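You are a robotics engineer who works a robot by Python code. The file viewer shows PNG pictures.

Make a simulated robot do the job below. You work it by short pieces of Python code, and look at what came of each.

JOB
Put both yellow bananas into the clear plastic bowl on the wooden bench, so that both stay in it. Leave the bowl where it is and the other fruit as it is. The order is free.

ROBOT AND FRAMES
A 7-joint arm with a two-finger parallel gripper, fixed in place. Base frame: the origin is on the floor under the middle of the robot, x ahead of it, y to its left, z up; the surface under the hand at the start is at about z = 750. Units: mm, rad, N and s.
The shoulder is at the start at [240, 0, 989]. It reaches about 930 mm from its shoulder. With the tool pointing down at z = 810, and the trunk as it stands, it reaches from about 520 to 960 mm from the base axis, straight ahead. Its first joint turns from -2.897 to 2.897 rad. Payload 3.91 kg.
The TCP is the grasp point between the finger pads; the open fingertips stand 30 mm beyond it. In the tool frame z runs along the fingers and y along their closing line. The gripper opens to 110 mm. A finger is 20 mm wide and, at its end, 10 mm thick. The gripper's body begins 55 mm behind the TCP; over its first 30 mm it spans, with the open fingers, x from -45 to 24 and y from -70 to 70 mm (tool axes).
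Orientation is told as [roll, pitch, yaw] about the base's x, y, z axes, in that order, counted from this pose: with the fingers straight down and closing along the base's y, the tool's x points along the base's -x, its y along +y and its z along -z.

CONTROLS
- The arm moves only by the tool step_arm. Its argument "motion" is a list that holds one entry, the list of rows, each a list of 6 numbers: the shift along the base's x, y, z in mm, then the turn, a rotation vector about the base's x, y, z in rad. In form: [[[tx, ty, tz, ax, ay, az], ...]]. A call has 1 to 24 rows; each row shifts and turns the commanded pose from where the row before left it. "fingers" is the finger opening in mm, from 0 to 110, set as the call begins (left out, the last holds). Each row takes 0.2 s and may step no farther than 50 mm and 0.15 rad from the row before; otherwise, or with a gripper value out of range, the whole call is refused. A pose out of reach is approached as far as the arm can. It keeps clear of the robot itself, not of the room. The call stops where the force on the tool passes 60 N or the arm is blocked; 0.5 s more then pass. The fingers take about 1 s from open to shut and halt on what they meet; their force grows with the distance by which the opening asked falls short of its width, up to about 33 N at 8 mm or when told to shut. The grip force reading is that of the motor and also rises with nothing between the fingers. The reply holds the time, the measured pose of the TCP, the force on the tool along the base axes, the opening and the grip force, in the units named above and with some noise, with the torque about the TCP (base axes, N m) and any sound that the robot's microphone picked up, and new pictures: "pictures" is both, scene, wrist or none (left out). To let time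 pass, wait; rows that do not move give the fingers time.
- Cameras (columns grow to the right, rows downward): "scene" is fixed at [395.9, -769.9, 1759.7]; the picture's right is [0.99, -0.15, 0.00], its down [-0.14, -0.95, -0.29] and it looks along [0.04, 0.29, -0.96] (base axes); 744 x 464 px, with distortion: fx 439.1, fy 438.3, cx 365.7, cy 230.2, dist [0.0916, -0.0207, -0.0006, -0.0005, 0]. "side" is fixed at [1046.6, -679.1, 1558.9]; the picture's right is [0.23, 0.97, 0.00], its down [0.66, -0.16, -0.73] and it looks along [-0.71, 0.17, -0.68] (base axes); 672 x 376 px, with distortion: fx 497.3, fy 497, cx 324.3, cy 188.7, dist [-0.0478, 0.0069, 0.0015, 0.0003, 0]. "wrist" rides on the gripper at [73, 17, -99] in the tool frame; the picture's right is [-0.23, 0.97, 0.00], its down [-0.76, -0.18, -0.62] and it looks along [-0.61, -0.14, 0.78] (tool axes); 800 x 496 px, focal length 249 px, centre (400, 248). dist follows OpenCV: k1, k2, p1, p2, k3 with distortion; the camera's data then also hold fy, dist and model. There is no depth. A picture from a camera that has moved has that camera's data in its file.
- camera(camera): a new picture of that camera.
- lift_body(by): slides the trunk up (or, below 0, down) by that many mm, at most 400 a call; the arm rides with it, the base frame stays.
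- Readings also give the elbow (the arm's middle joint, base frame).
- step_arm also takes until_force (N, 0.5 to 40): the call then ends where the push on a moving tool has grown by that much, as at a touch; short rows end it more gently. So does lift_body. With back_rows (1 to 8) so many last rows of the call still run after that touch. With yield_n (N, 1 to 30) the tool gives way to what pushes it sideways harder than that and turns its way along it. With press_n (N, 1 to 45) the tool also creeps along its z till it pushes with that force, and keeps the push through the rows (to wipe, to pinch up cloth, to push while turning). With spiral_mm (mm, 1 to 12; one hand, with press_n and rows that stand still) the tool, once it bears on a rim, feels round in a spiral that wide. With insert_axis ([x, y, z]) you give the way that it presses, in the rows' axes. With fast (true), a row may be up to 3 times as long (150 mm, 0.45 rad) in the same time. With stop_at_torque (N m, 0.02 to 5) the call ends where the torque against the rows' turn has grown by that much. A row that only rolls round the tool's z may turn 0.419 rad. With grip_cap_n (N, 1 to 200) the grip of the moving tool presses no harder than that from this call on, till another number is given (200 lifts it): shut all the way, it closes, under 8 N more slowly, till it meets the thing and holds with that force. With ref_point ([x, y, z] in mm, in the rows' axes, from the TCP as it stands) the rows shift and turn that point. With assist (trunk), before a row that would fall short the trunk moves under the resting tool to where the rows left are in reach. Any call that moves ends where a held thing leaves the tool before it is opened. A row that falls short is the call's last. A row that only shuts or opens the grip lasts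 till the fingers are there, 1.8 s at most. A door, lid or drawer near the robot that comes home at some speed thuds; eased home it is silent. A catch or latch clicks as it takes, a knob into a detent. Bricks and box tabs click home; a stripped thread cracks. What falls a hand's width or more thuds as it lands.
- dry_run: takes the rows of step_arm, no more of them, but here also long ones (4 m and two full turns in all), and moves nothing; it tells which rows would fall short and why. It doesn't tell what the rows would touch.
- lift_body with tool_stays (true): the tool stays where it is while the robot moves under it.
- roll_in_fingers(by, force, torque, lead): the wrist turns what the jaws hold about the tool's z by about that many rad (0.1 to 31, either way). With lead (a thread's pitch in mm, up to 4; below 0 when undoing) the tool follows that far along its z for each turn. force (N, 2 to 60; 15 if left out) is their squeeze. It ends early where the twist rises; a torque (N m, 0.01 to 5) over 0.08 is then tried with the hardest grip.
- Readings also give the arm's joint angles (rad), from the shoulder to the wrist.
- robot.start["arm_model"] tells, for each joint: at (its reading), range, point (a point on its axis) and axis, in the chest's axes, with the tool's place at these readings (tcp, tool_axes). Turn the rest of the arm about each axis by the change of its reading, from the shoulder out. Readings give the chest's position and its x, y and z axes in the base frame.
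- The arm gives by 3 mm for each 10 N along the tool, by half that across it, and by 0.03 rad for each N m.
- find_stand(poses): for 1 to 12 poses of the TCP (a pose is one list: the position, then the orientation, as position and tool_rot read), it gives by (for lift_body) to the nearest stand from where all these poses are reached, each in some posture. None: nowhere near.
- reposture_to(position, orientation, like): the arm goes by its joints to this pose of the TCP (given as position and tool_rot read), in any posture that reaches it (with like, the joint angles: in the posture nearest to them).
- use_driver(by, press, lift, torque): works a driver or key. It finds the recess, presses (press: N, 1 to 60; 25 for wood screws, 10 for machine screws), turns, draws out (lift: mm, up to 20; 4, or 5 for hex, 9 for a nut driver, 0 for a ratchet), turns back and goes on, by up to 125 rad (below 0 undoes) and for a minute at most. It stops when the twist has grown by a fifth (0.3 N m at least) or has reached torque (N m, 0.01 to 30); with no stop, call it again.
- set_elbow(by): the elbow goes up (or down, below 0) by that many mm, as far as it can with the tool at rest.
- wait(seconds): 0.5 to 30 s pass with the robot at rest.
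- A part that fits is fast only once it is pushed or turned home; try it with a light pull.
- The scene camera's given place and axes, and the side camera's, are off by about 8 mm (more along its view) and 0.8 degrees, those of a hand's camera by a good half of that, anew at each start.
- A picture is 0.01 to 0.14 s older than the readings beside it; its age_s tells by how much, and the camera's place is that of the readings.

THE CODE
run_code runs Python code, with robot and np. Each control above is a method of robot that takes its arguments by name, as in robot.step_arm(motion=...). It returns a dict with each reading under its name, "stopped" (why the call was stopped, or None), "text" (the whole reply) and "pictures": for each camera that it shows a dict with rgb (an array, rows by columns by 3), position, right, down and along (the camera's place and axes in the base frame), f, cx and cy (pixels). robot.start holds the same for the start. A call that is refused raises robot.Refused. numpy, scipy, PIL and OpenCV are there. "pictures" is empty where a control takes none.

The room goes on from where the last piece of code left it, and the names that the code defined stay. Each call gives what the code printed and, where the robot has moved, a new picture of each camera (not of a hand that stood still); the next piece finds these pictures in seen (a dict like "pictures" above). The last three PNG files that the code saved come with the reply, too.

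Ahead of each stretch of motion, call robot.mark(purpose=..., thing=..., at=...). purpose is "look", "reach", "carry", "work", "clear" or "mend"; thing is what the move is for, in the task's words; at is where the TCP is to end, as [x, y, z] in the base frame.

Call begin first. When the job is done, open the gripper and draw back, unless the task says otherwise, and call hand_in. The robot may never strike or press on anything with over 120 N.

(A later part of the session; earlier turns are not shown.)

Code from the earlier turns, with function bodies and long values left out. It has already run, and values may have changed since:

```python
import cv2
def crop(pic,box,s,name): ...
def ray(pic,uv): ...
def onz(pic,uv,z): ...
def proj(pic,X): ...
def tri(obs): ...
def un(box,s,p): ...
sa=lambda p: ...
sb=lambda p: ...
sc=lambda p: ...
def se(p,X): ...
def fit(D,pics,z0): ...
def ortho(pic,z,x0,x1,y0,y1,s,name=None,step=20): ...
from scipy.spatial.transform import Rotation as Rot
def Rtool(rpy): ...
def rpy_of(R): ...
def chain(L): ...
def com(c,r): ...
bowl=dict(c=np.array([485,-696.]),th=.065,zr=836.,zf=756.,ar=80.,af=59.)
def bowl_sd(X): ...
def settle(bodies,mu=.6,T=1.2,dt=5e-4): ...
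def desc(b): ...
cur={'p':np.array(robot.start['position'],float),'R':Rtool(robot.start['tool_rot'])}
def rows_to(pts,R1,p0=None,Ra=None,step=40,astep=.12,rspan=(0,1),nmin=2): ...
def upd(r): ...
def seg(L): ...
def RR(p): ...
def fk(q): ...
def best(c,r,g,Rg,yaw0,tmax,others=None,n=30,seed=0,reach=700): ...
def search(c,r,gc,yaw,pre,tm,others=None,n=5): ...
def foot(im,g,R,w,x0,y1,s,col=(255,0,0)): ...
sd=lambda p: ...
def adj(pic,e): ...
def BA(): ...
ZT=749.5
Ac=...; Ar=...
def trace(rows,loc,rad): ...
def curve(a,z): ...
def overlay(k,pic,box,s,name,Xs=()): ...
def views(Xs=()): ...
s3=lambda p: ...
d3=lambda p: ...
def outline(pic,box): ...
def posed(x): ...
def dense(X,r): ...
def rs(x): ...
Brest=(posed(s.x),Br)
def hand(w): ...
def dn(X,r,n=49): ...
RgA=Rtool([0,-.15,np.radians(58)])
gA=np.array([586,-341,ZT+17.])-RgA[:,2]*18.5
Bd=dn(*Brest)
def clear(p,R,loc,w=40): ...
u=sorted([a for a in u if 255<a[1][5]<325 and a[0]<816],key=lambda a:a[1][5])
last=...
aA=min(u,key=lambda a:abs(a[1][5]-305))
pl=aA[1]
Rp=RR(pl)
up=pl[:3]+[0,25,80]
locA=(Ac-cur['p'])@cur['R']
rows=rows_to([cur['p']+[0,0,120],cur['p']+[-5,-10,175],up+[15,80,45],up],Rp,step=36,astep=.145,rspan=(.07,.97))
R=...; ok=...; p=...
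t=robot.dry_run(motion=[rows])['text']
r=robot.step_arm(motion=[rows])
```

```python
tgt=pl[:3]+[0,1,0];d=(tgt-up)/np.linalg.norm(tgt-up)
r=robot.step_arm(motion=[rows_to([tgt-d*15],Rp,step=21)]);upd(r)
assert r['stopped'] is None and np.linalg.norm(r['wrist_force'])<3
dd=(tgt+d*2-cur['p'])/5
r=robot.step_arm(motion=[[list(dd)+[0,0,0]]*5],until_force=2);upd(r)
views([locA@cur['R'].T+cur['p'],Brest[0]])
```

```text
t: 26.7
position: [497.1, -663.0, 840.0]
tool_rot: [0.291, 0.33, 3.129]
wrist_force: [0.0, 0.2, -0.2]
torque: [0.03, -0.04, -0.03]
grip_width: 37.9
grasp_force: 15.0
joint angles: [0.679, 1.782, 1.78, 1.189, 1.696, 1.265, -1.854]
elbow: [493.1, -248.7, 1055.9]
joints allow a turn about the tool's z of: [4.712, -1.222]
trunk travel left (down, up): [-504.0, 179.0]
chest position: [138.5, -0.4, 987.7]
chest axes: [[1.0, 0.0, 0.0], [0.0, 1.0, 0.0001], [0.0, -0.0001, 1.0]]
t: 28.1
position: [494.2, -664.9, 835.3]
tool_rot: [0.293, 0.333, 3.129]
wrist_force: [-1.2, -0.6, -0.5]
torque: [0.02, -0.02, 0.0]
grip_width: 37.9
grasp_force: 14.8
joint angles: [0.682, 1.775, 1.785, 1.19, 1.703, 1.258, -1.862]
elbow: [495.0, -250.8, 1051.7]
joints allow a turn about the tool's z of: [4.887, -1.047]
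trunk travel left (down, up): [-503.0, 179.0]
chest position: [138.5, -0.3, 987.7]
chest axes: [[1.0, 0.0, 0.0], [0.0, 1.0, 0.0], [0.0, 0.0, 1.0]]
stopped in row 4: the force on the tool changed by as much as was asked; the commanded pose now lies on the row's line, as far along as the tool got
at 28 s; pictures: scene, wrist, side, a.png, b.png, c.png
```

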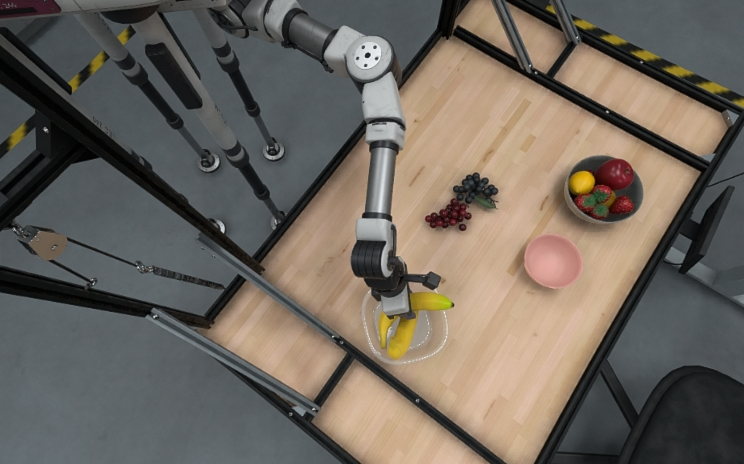

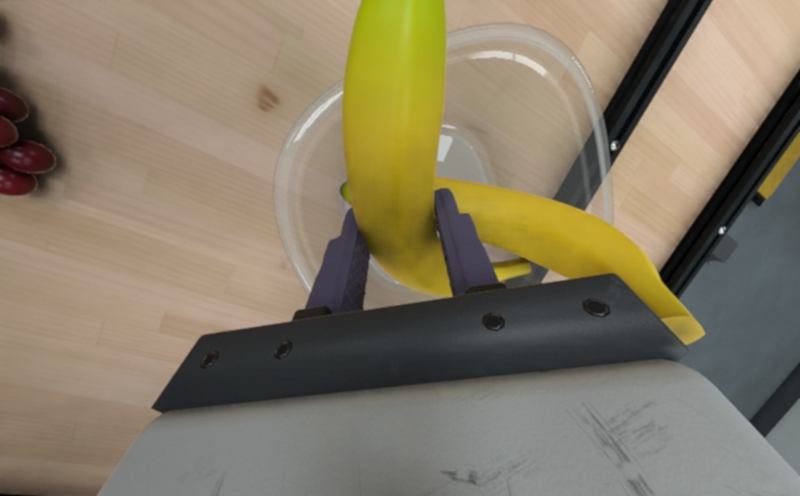

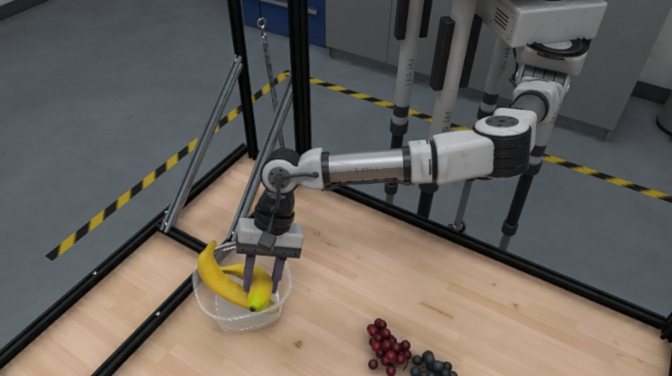

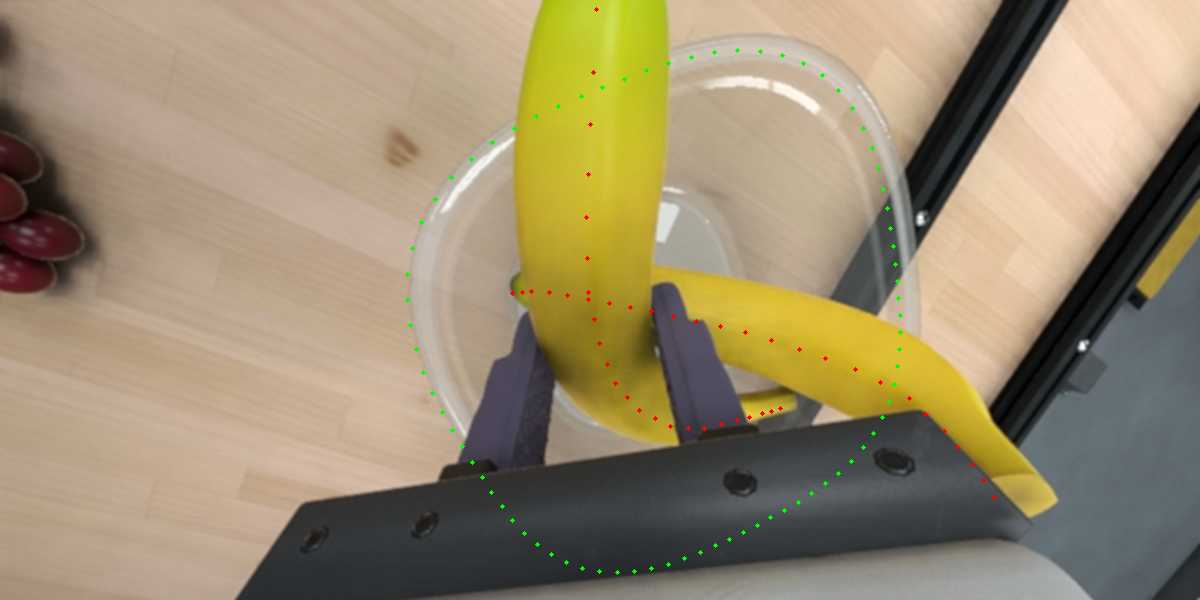

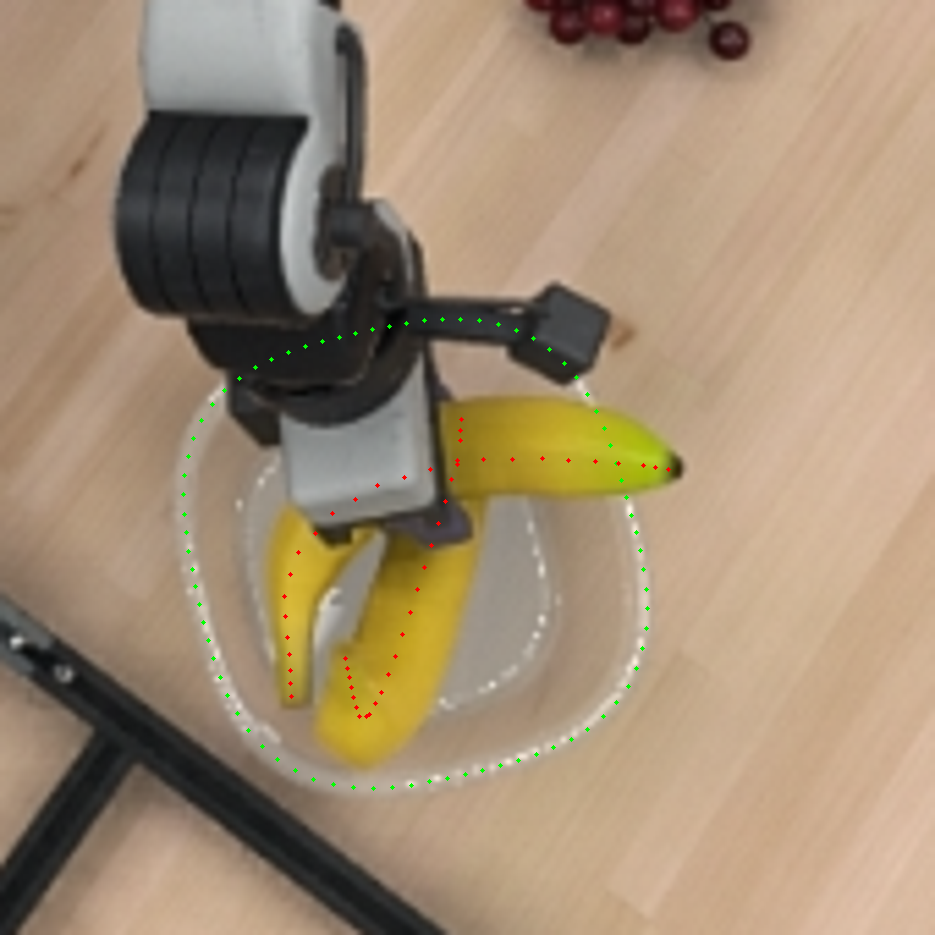

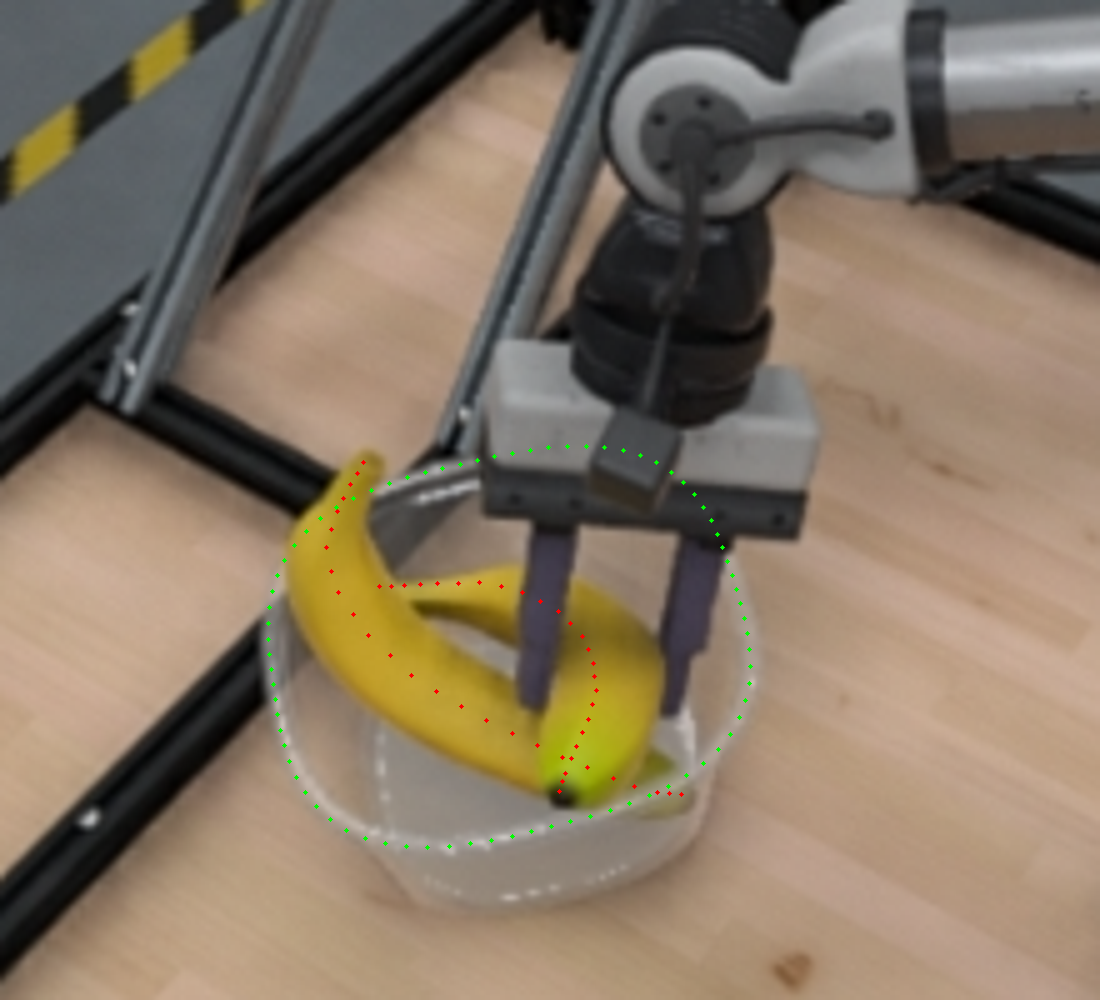

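```python
r=robot.wait(seconds=1.0);upd(r);print(clear(cur['p'],cur['R'],locA),clear(cur['p'],cur['R'],locA,56))
X=locA@cur['R'].T+cur['p'];print((bowl_sd(X)-Ar).round())
```

```text
t: 29.1
position: [494.4, -664.9, 835.3]
tool_rot: [0.293, 0.333, 3.129]
wrist_force: [-1.0, 0.6, 0.0]
mean force: [-0.16, -0.47, -0.58]
torque: [0.01, 0.02, 0.02]
grip_width: 37.9
grasp_force: 14.6
joint angles: [0.682, 1.775, 1.785, 1.19, 1.703, 1.258, -1.862]
elbow: [495.0, -250.8, 1051.7]
trunk travel left (down, up): [-503.0, 179.0]
chest position: [138.5, -0.3, 987.7]
chest axes: [[1.0, 0.0, 0.0], [0.0, 1.0, 0.0], [0.0, 0.0, 1.0]]
[ 2.68  8.31 10.5  12.39] [ 2.68  8.31  2.6  10.81]
[31. 26. 21. 14.  9.  7. 10. 16. 21. 26. 27. 28. 27. 27. 24. 19. 13. 11.
  8.  9.  9.  8.  7.  5.  3.]
at 29 s; pictures: scene, wrist, side
```

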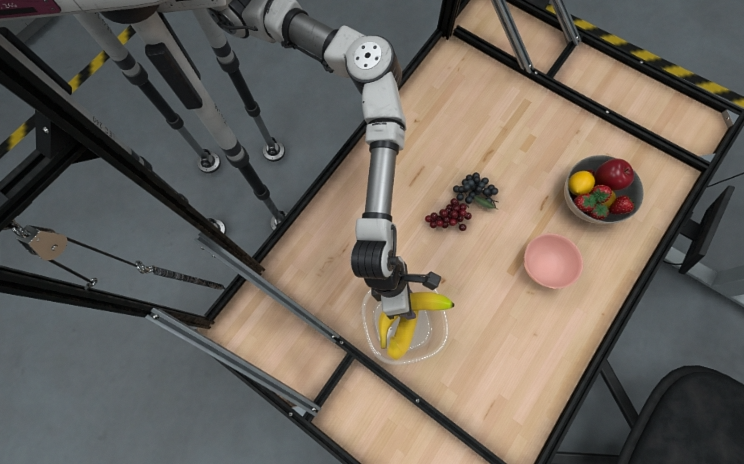

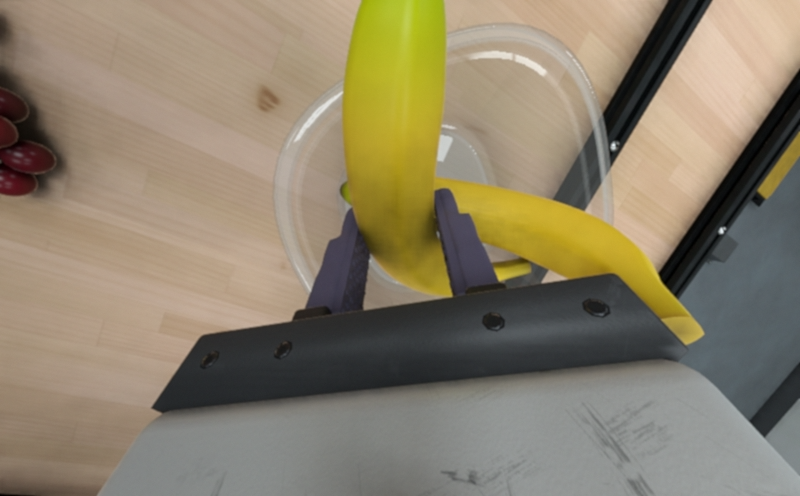

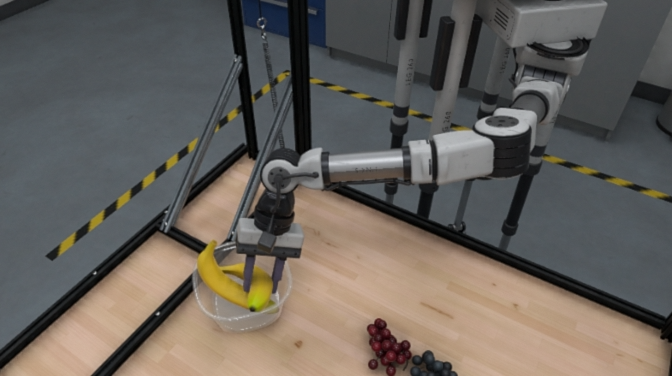

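```python
r=robot.step_arm(motion=[[[0.3,-0.8,-2.5,0,0,0]]*2],until_force=4);upd(r)
back=cur['p']-cur['R'][:,2]*120+[35,25,25]
robot.mark(purpose='clear',thing='second yellow banana',at=back.tolist())
r=robot.step_arm(motion=[[[0]*6]],fingers=54);upd(r)
views()
```

```text
t: 30.3
position: [495.1, -665.3, 833.3]
tool_rot: [0.297, 0.338, 3.133]
wrist_force: [0.9, 0.2, -0.6]
torque: [0.01, 0.0, 0.01]
grip_width: 37.9
grasp_force: 15.2
joint angles: [0.686, 1.773, 1.791, 1.19, 1.712, 1.255, -1.868]
elbow: [495.5, -252.5, 1053.2]
joints allow a turn about the tool's z of: [4.887, -1.047]
trunk travel left (down, up): [-503.0, 179.0]
chest position: [138.5, -0.4, 987.7]
chest axes: [[1.0, 0.0, 0.0], [0.0, 1.0, 0.0001], [0.0, -0.0001, 1.0]]
stopped in row 2: the force on the tool changed by as much as was asked; the commanded pose now lies on the row's line, as far along as the tool got
t: 31.0
position: [495.4, -665.3, 833.4]
tool_rot: [0.295, 0.33, 3.132]
wrist_force: [-0.1, 0.2, 0.3]
mean force: [-0.43, 0.04, -0.32]
torque: [0.02, 0.0, -0.01]
grip_width: 53.8
grasp_force: 0.1
joint angles: [0.684, 1.772, 1.785, 1.185, 1.705, 1.255, -1.861]
elbow: [493.4, -251.6, 1053.4]
joints allow a turn about the tool's z of: [4.887, -1.047]
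trunk travel left (down, up): [-503.0, 179.0]
chest position: [138.5, -0.3, 987.7]
chest axes: [[1.0, 0.0, 0.0], [0.0, 1.0, 0.0], [0.0, 0.0, 1.0]]
at 31 s; pictures: scene, wrist, side, a.png, b.png, c.png
```

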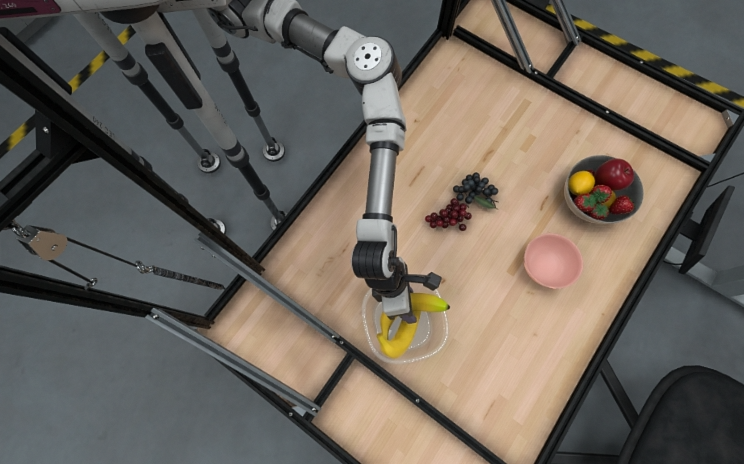

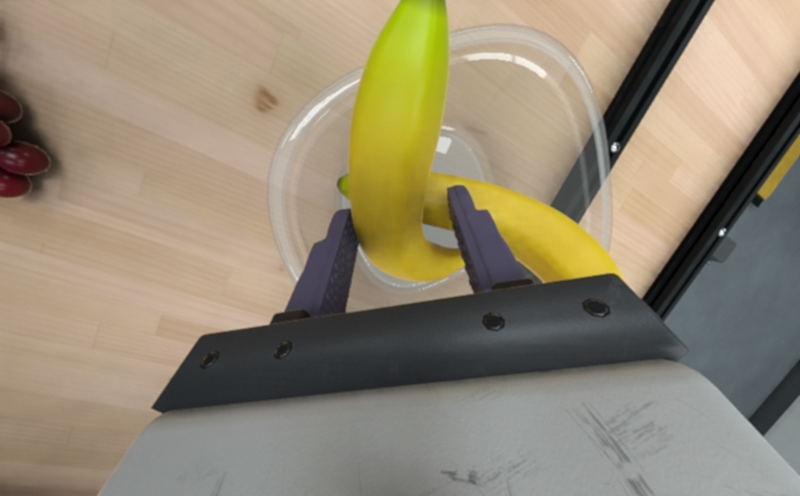

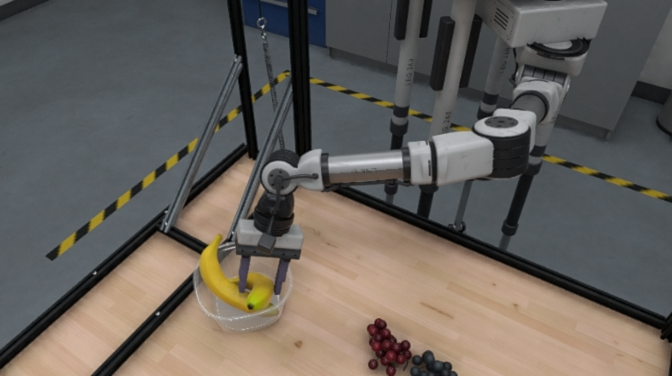

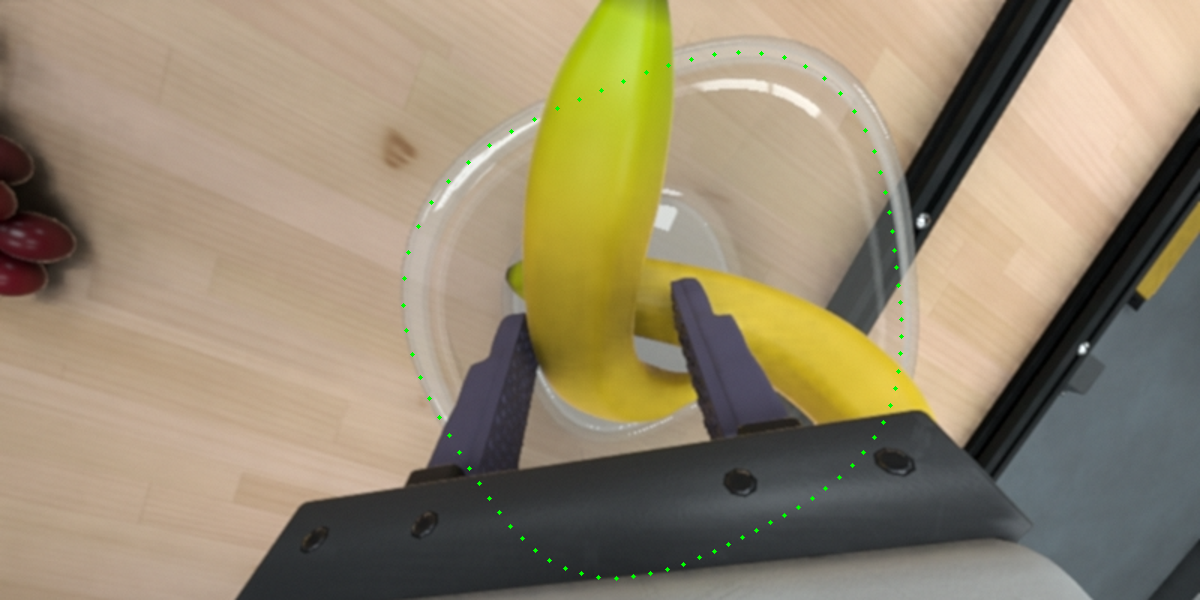

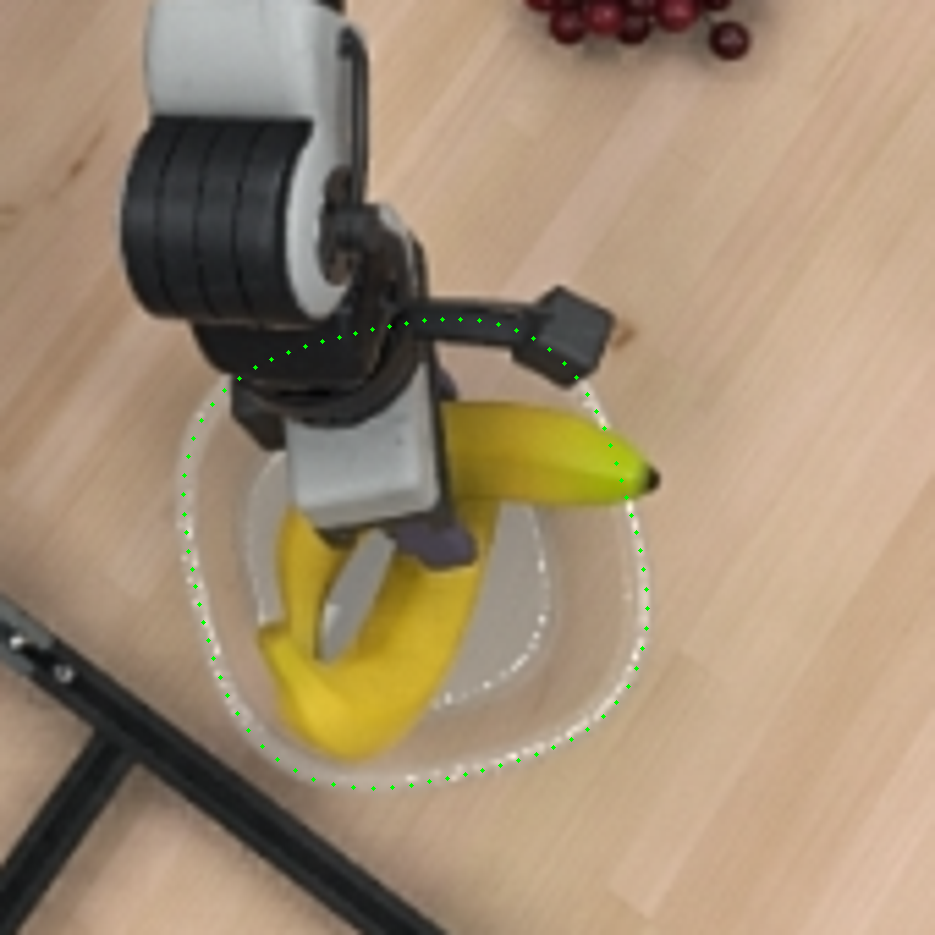

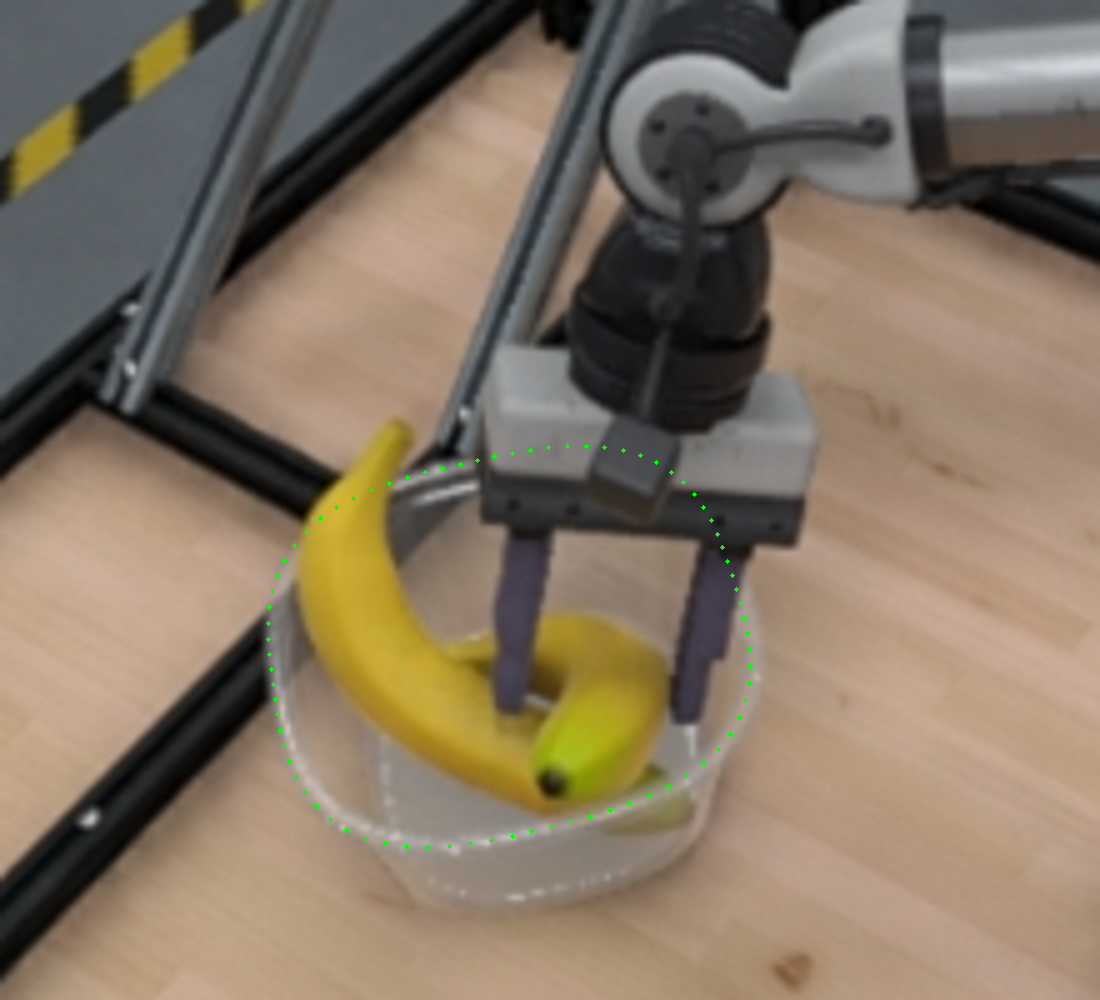

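```python
back=cur['p']-cur['R'][:,2]*130+[50,70,30]
robot.mark(purpose='clear',thing='second yellow banana',at=back.tolist())
rows=rows_to([cur['p']-cur['R'][:,2]*90+[8,0,0],back],cur['R'],step=32)
t=robot.dry_run(motion=[rows])['text'];assert t.startswith('every'),t
r=robot.step_arm(motion=[rows]);upd(r)
a0=robot.camera(camera='side')['pictures']['side']['rgb'].astype(float)
robot.wait(seconds=2)
a1=robot.camera(camera='side')['pictures']['side']['rgb'].astype(float)
print('change',np.abs(cv2.GaussianBlur(a1-a0,(0,0),1.2))[230:340,185:300].max())
views()
```

```text
t: 33.1
position: [508.5, -556.8, 980.3]
tool_rot: [0.295, 0.33, 3.132]
wrist_force: [0.2, 0.4, -1.3]
torque: [-0.01, -0.01, -0.02]
grip_width: 53.8
grasp_force: 0.0
joint angles: [0.361, 1.92, 1.461, 1.543, 1.628, 1.511, -1.873]
elbow: [543.3, -151.2, 1115.8]
joints allow a turn about the tool's z of: [4.887, -1.047]
trunk travel left (down, up): [-503.0, 179.0]
chest position: [138.6, -0.4, 987.3]
chest axes: [[1.0, 0.0, -0.0001], [0.0, 1.0, 0.0001], [0.0001, -0.0001, 1.0]]
change 5.296366819163309
at 35 s; pictures: scene, wrist, side, a.png, b.png, c.png
```

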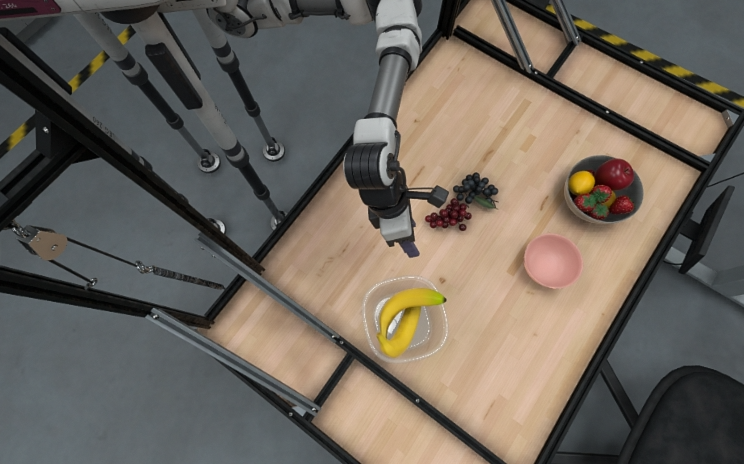

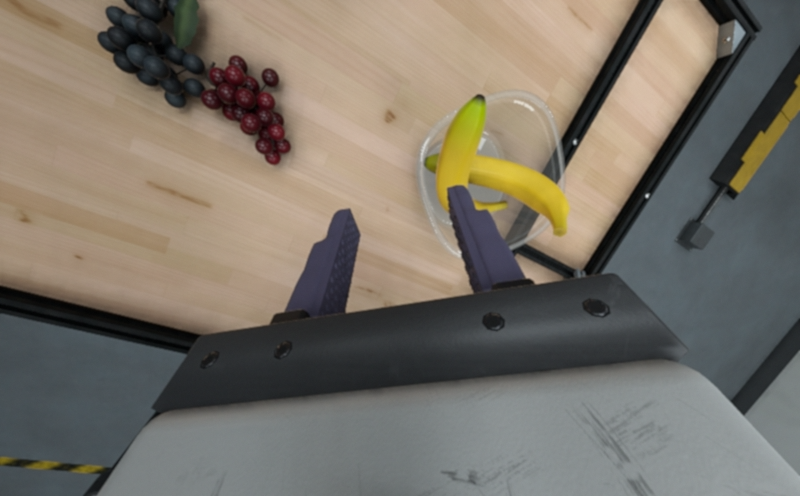

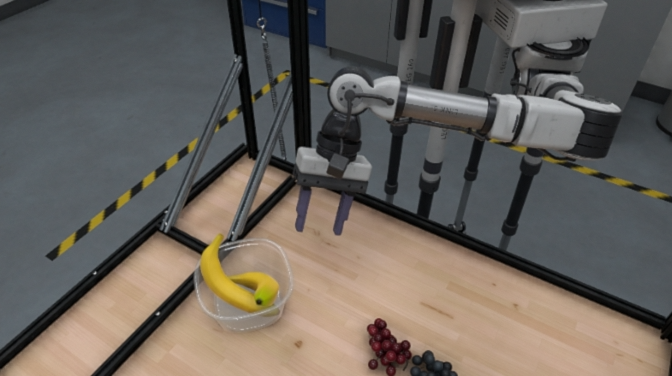

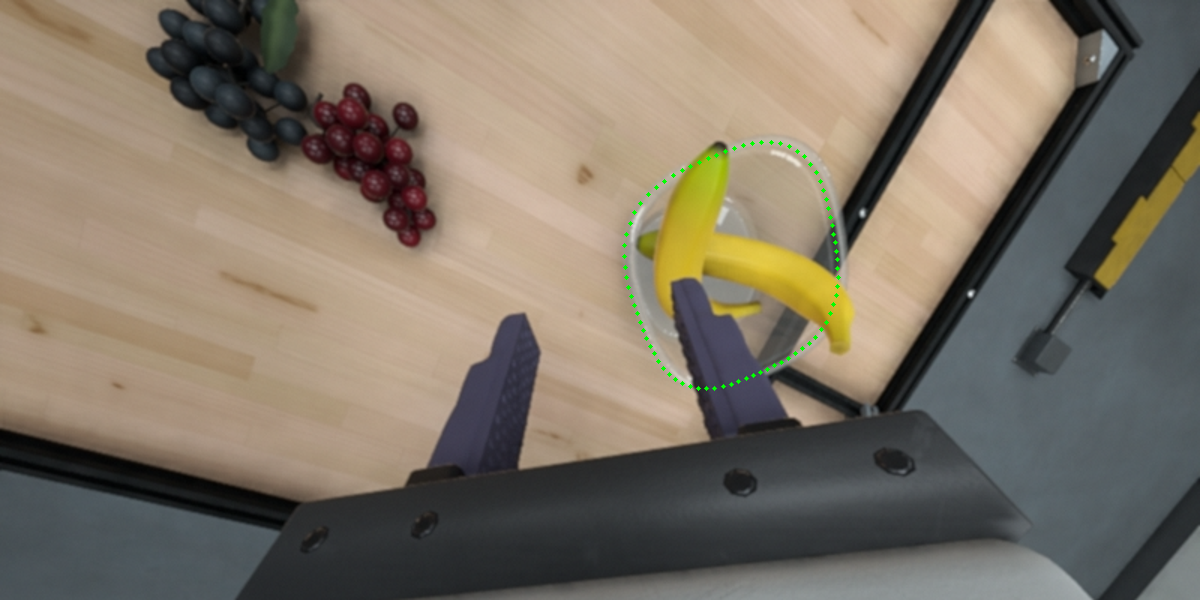

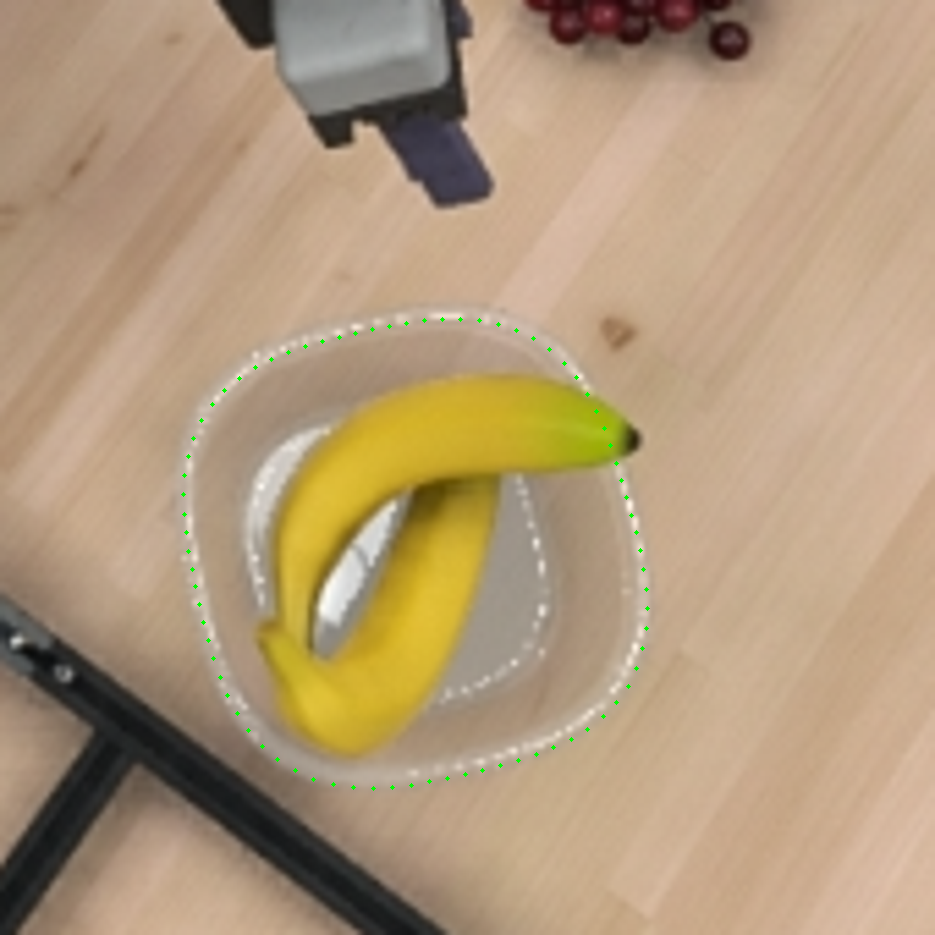

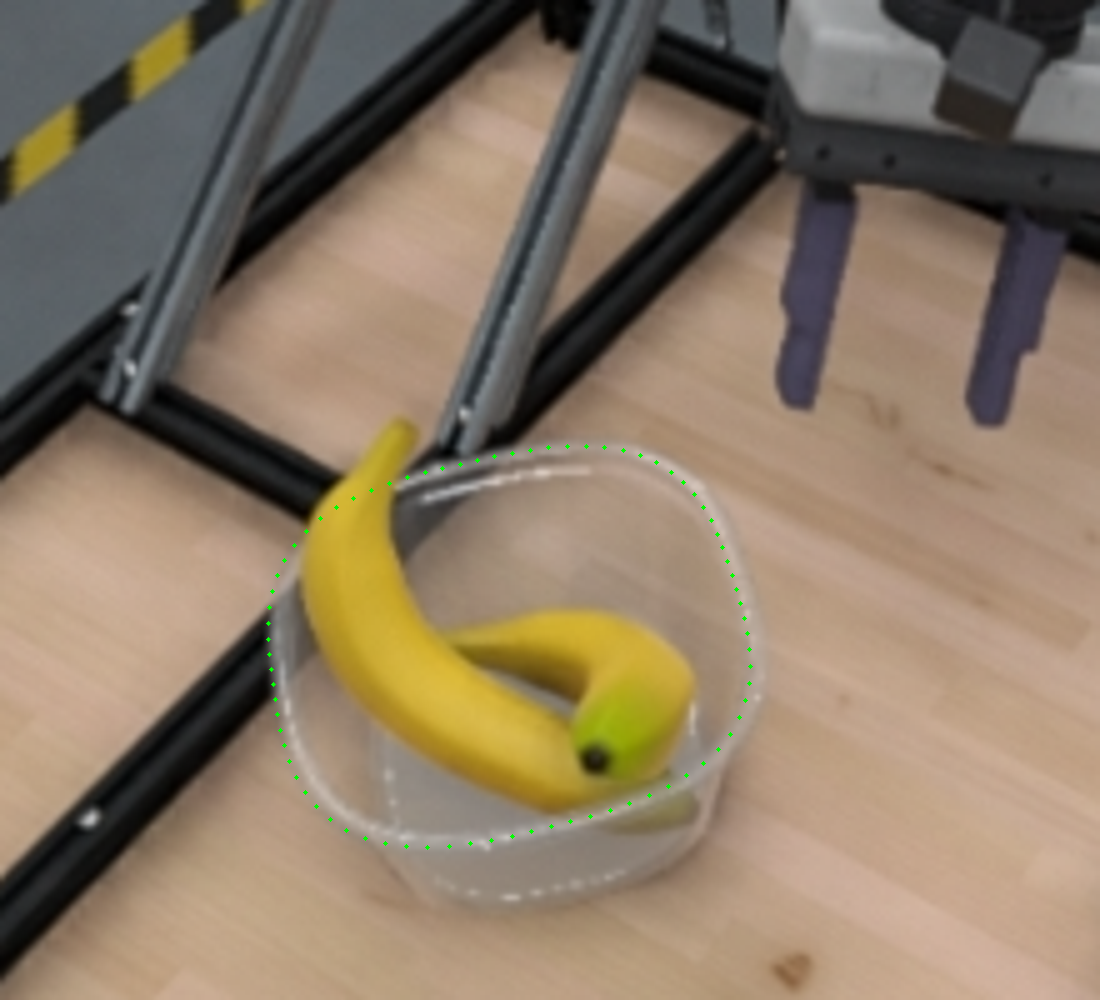

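Request:
hand_in()

```text
Handed in.
```

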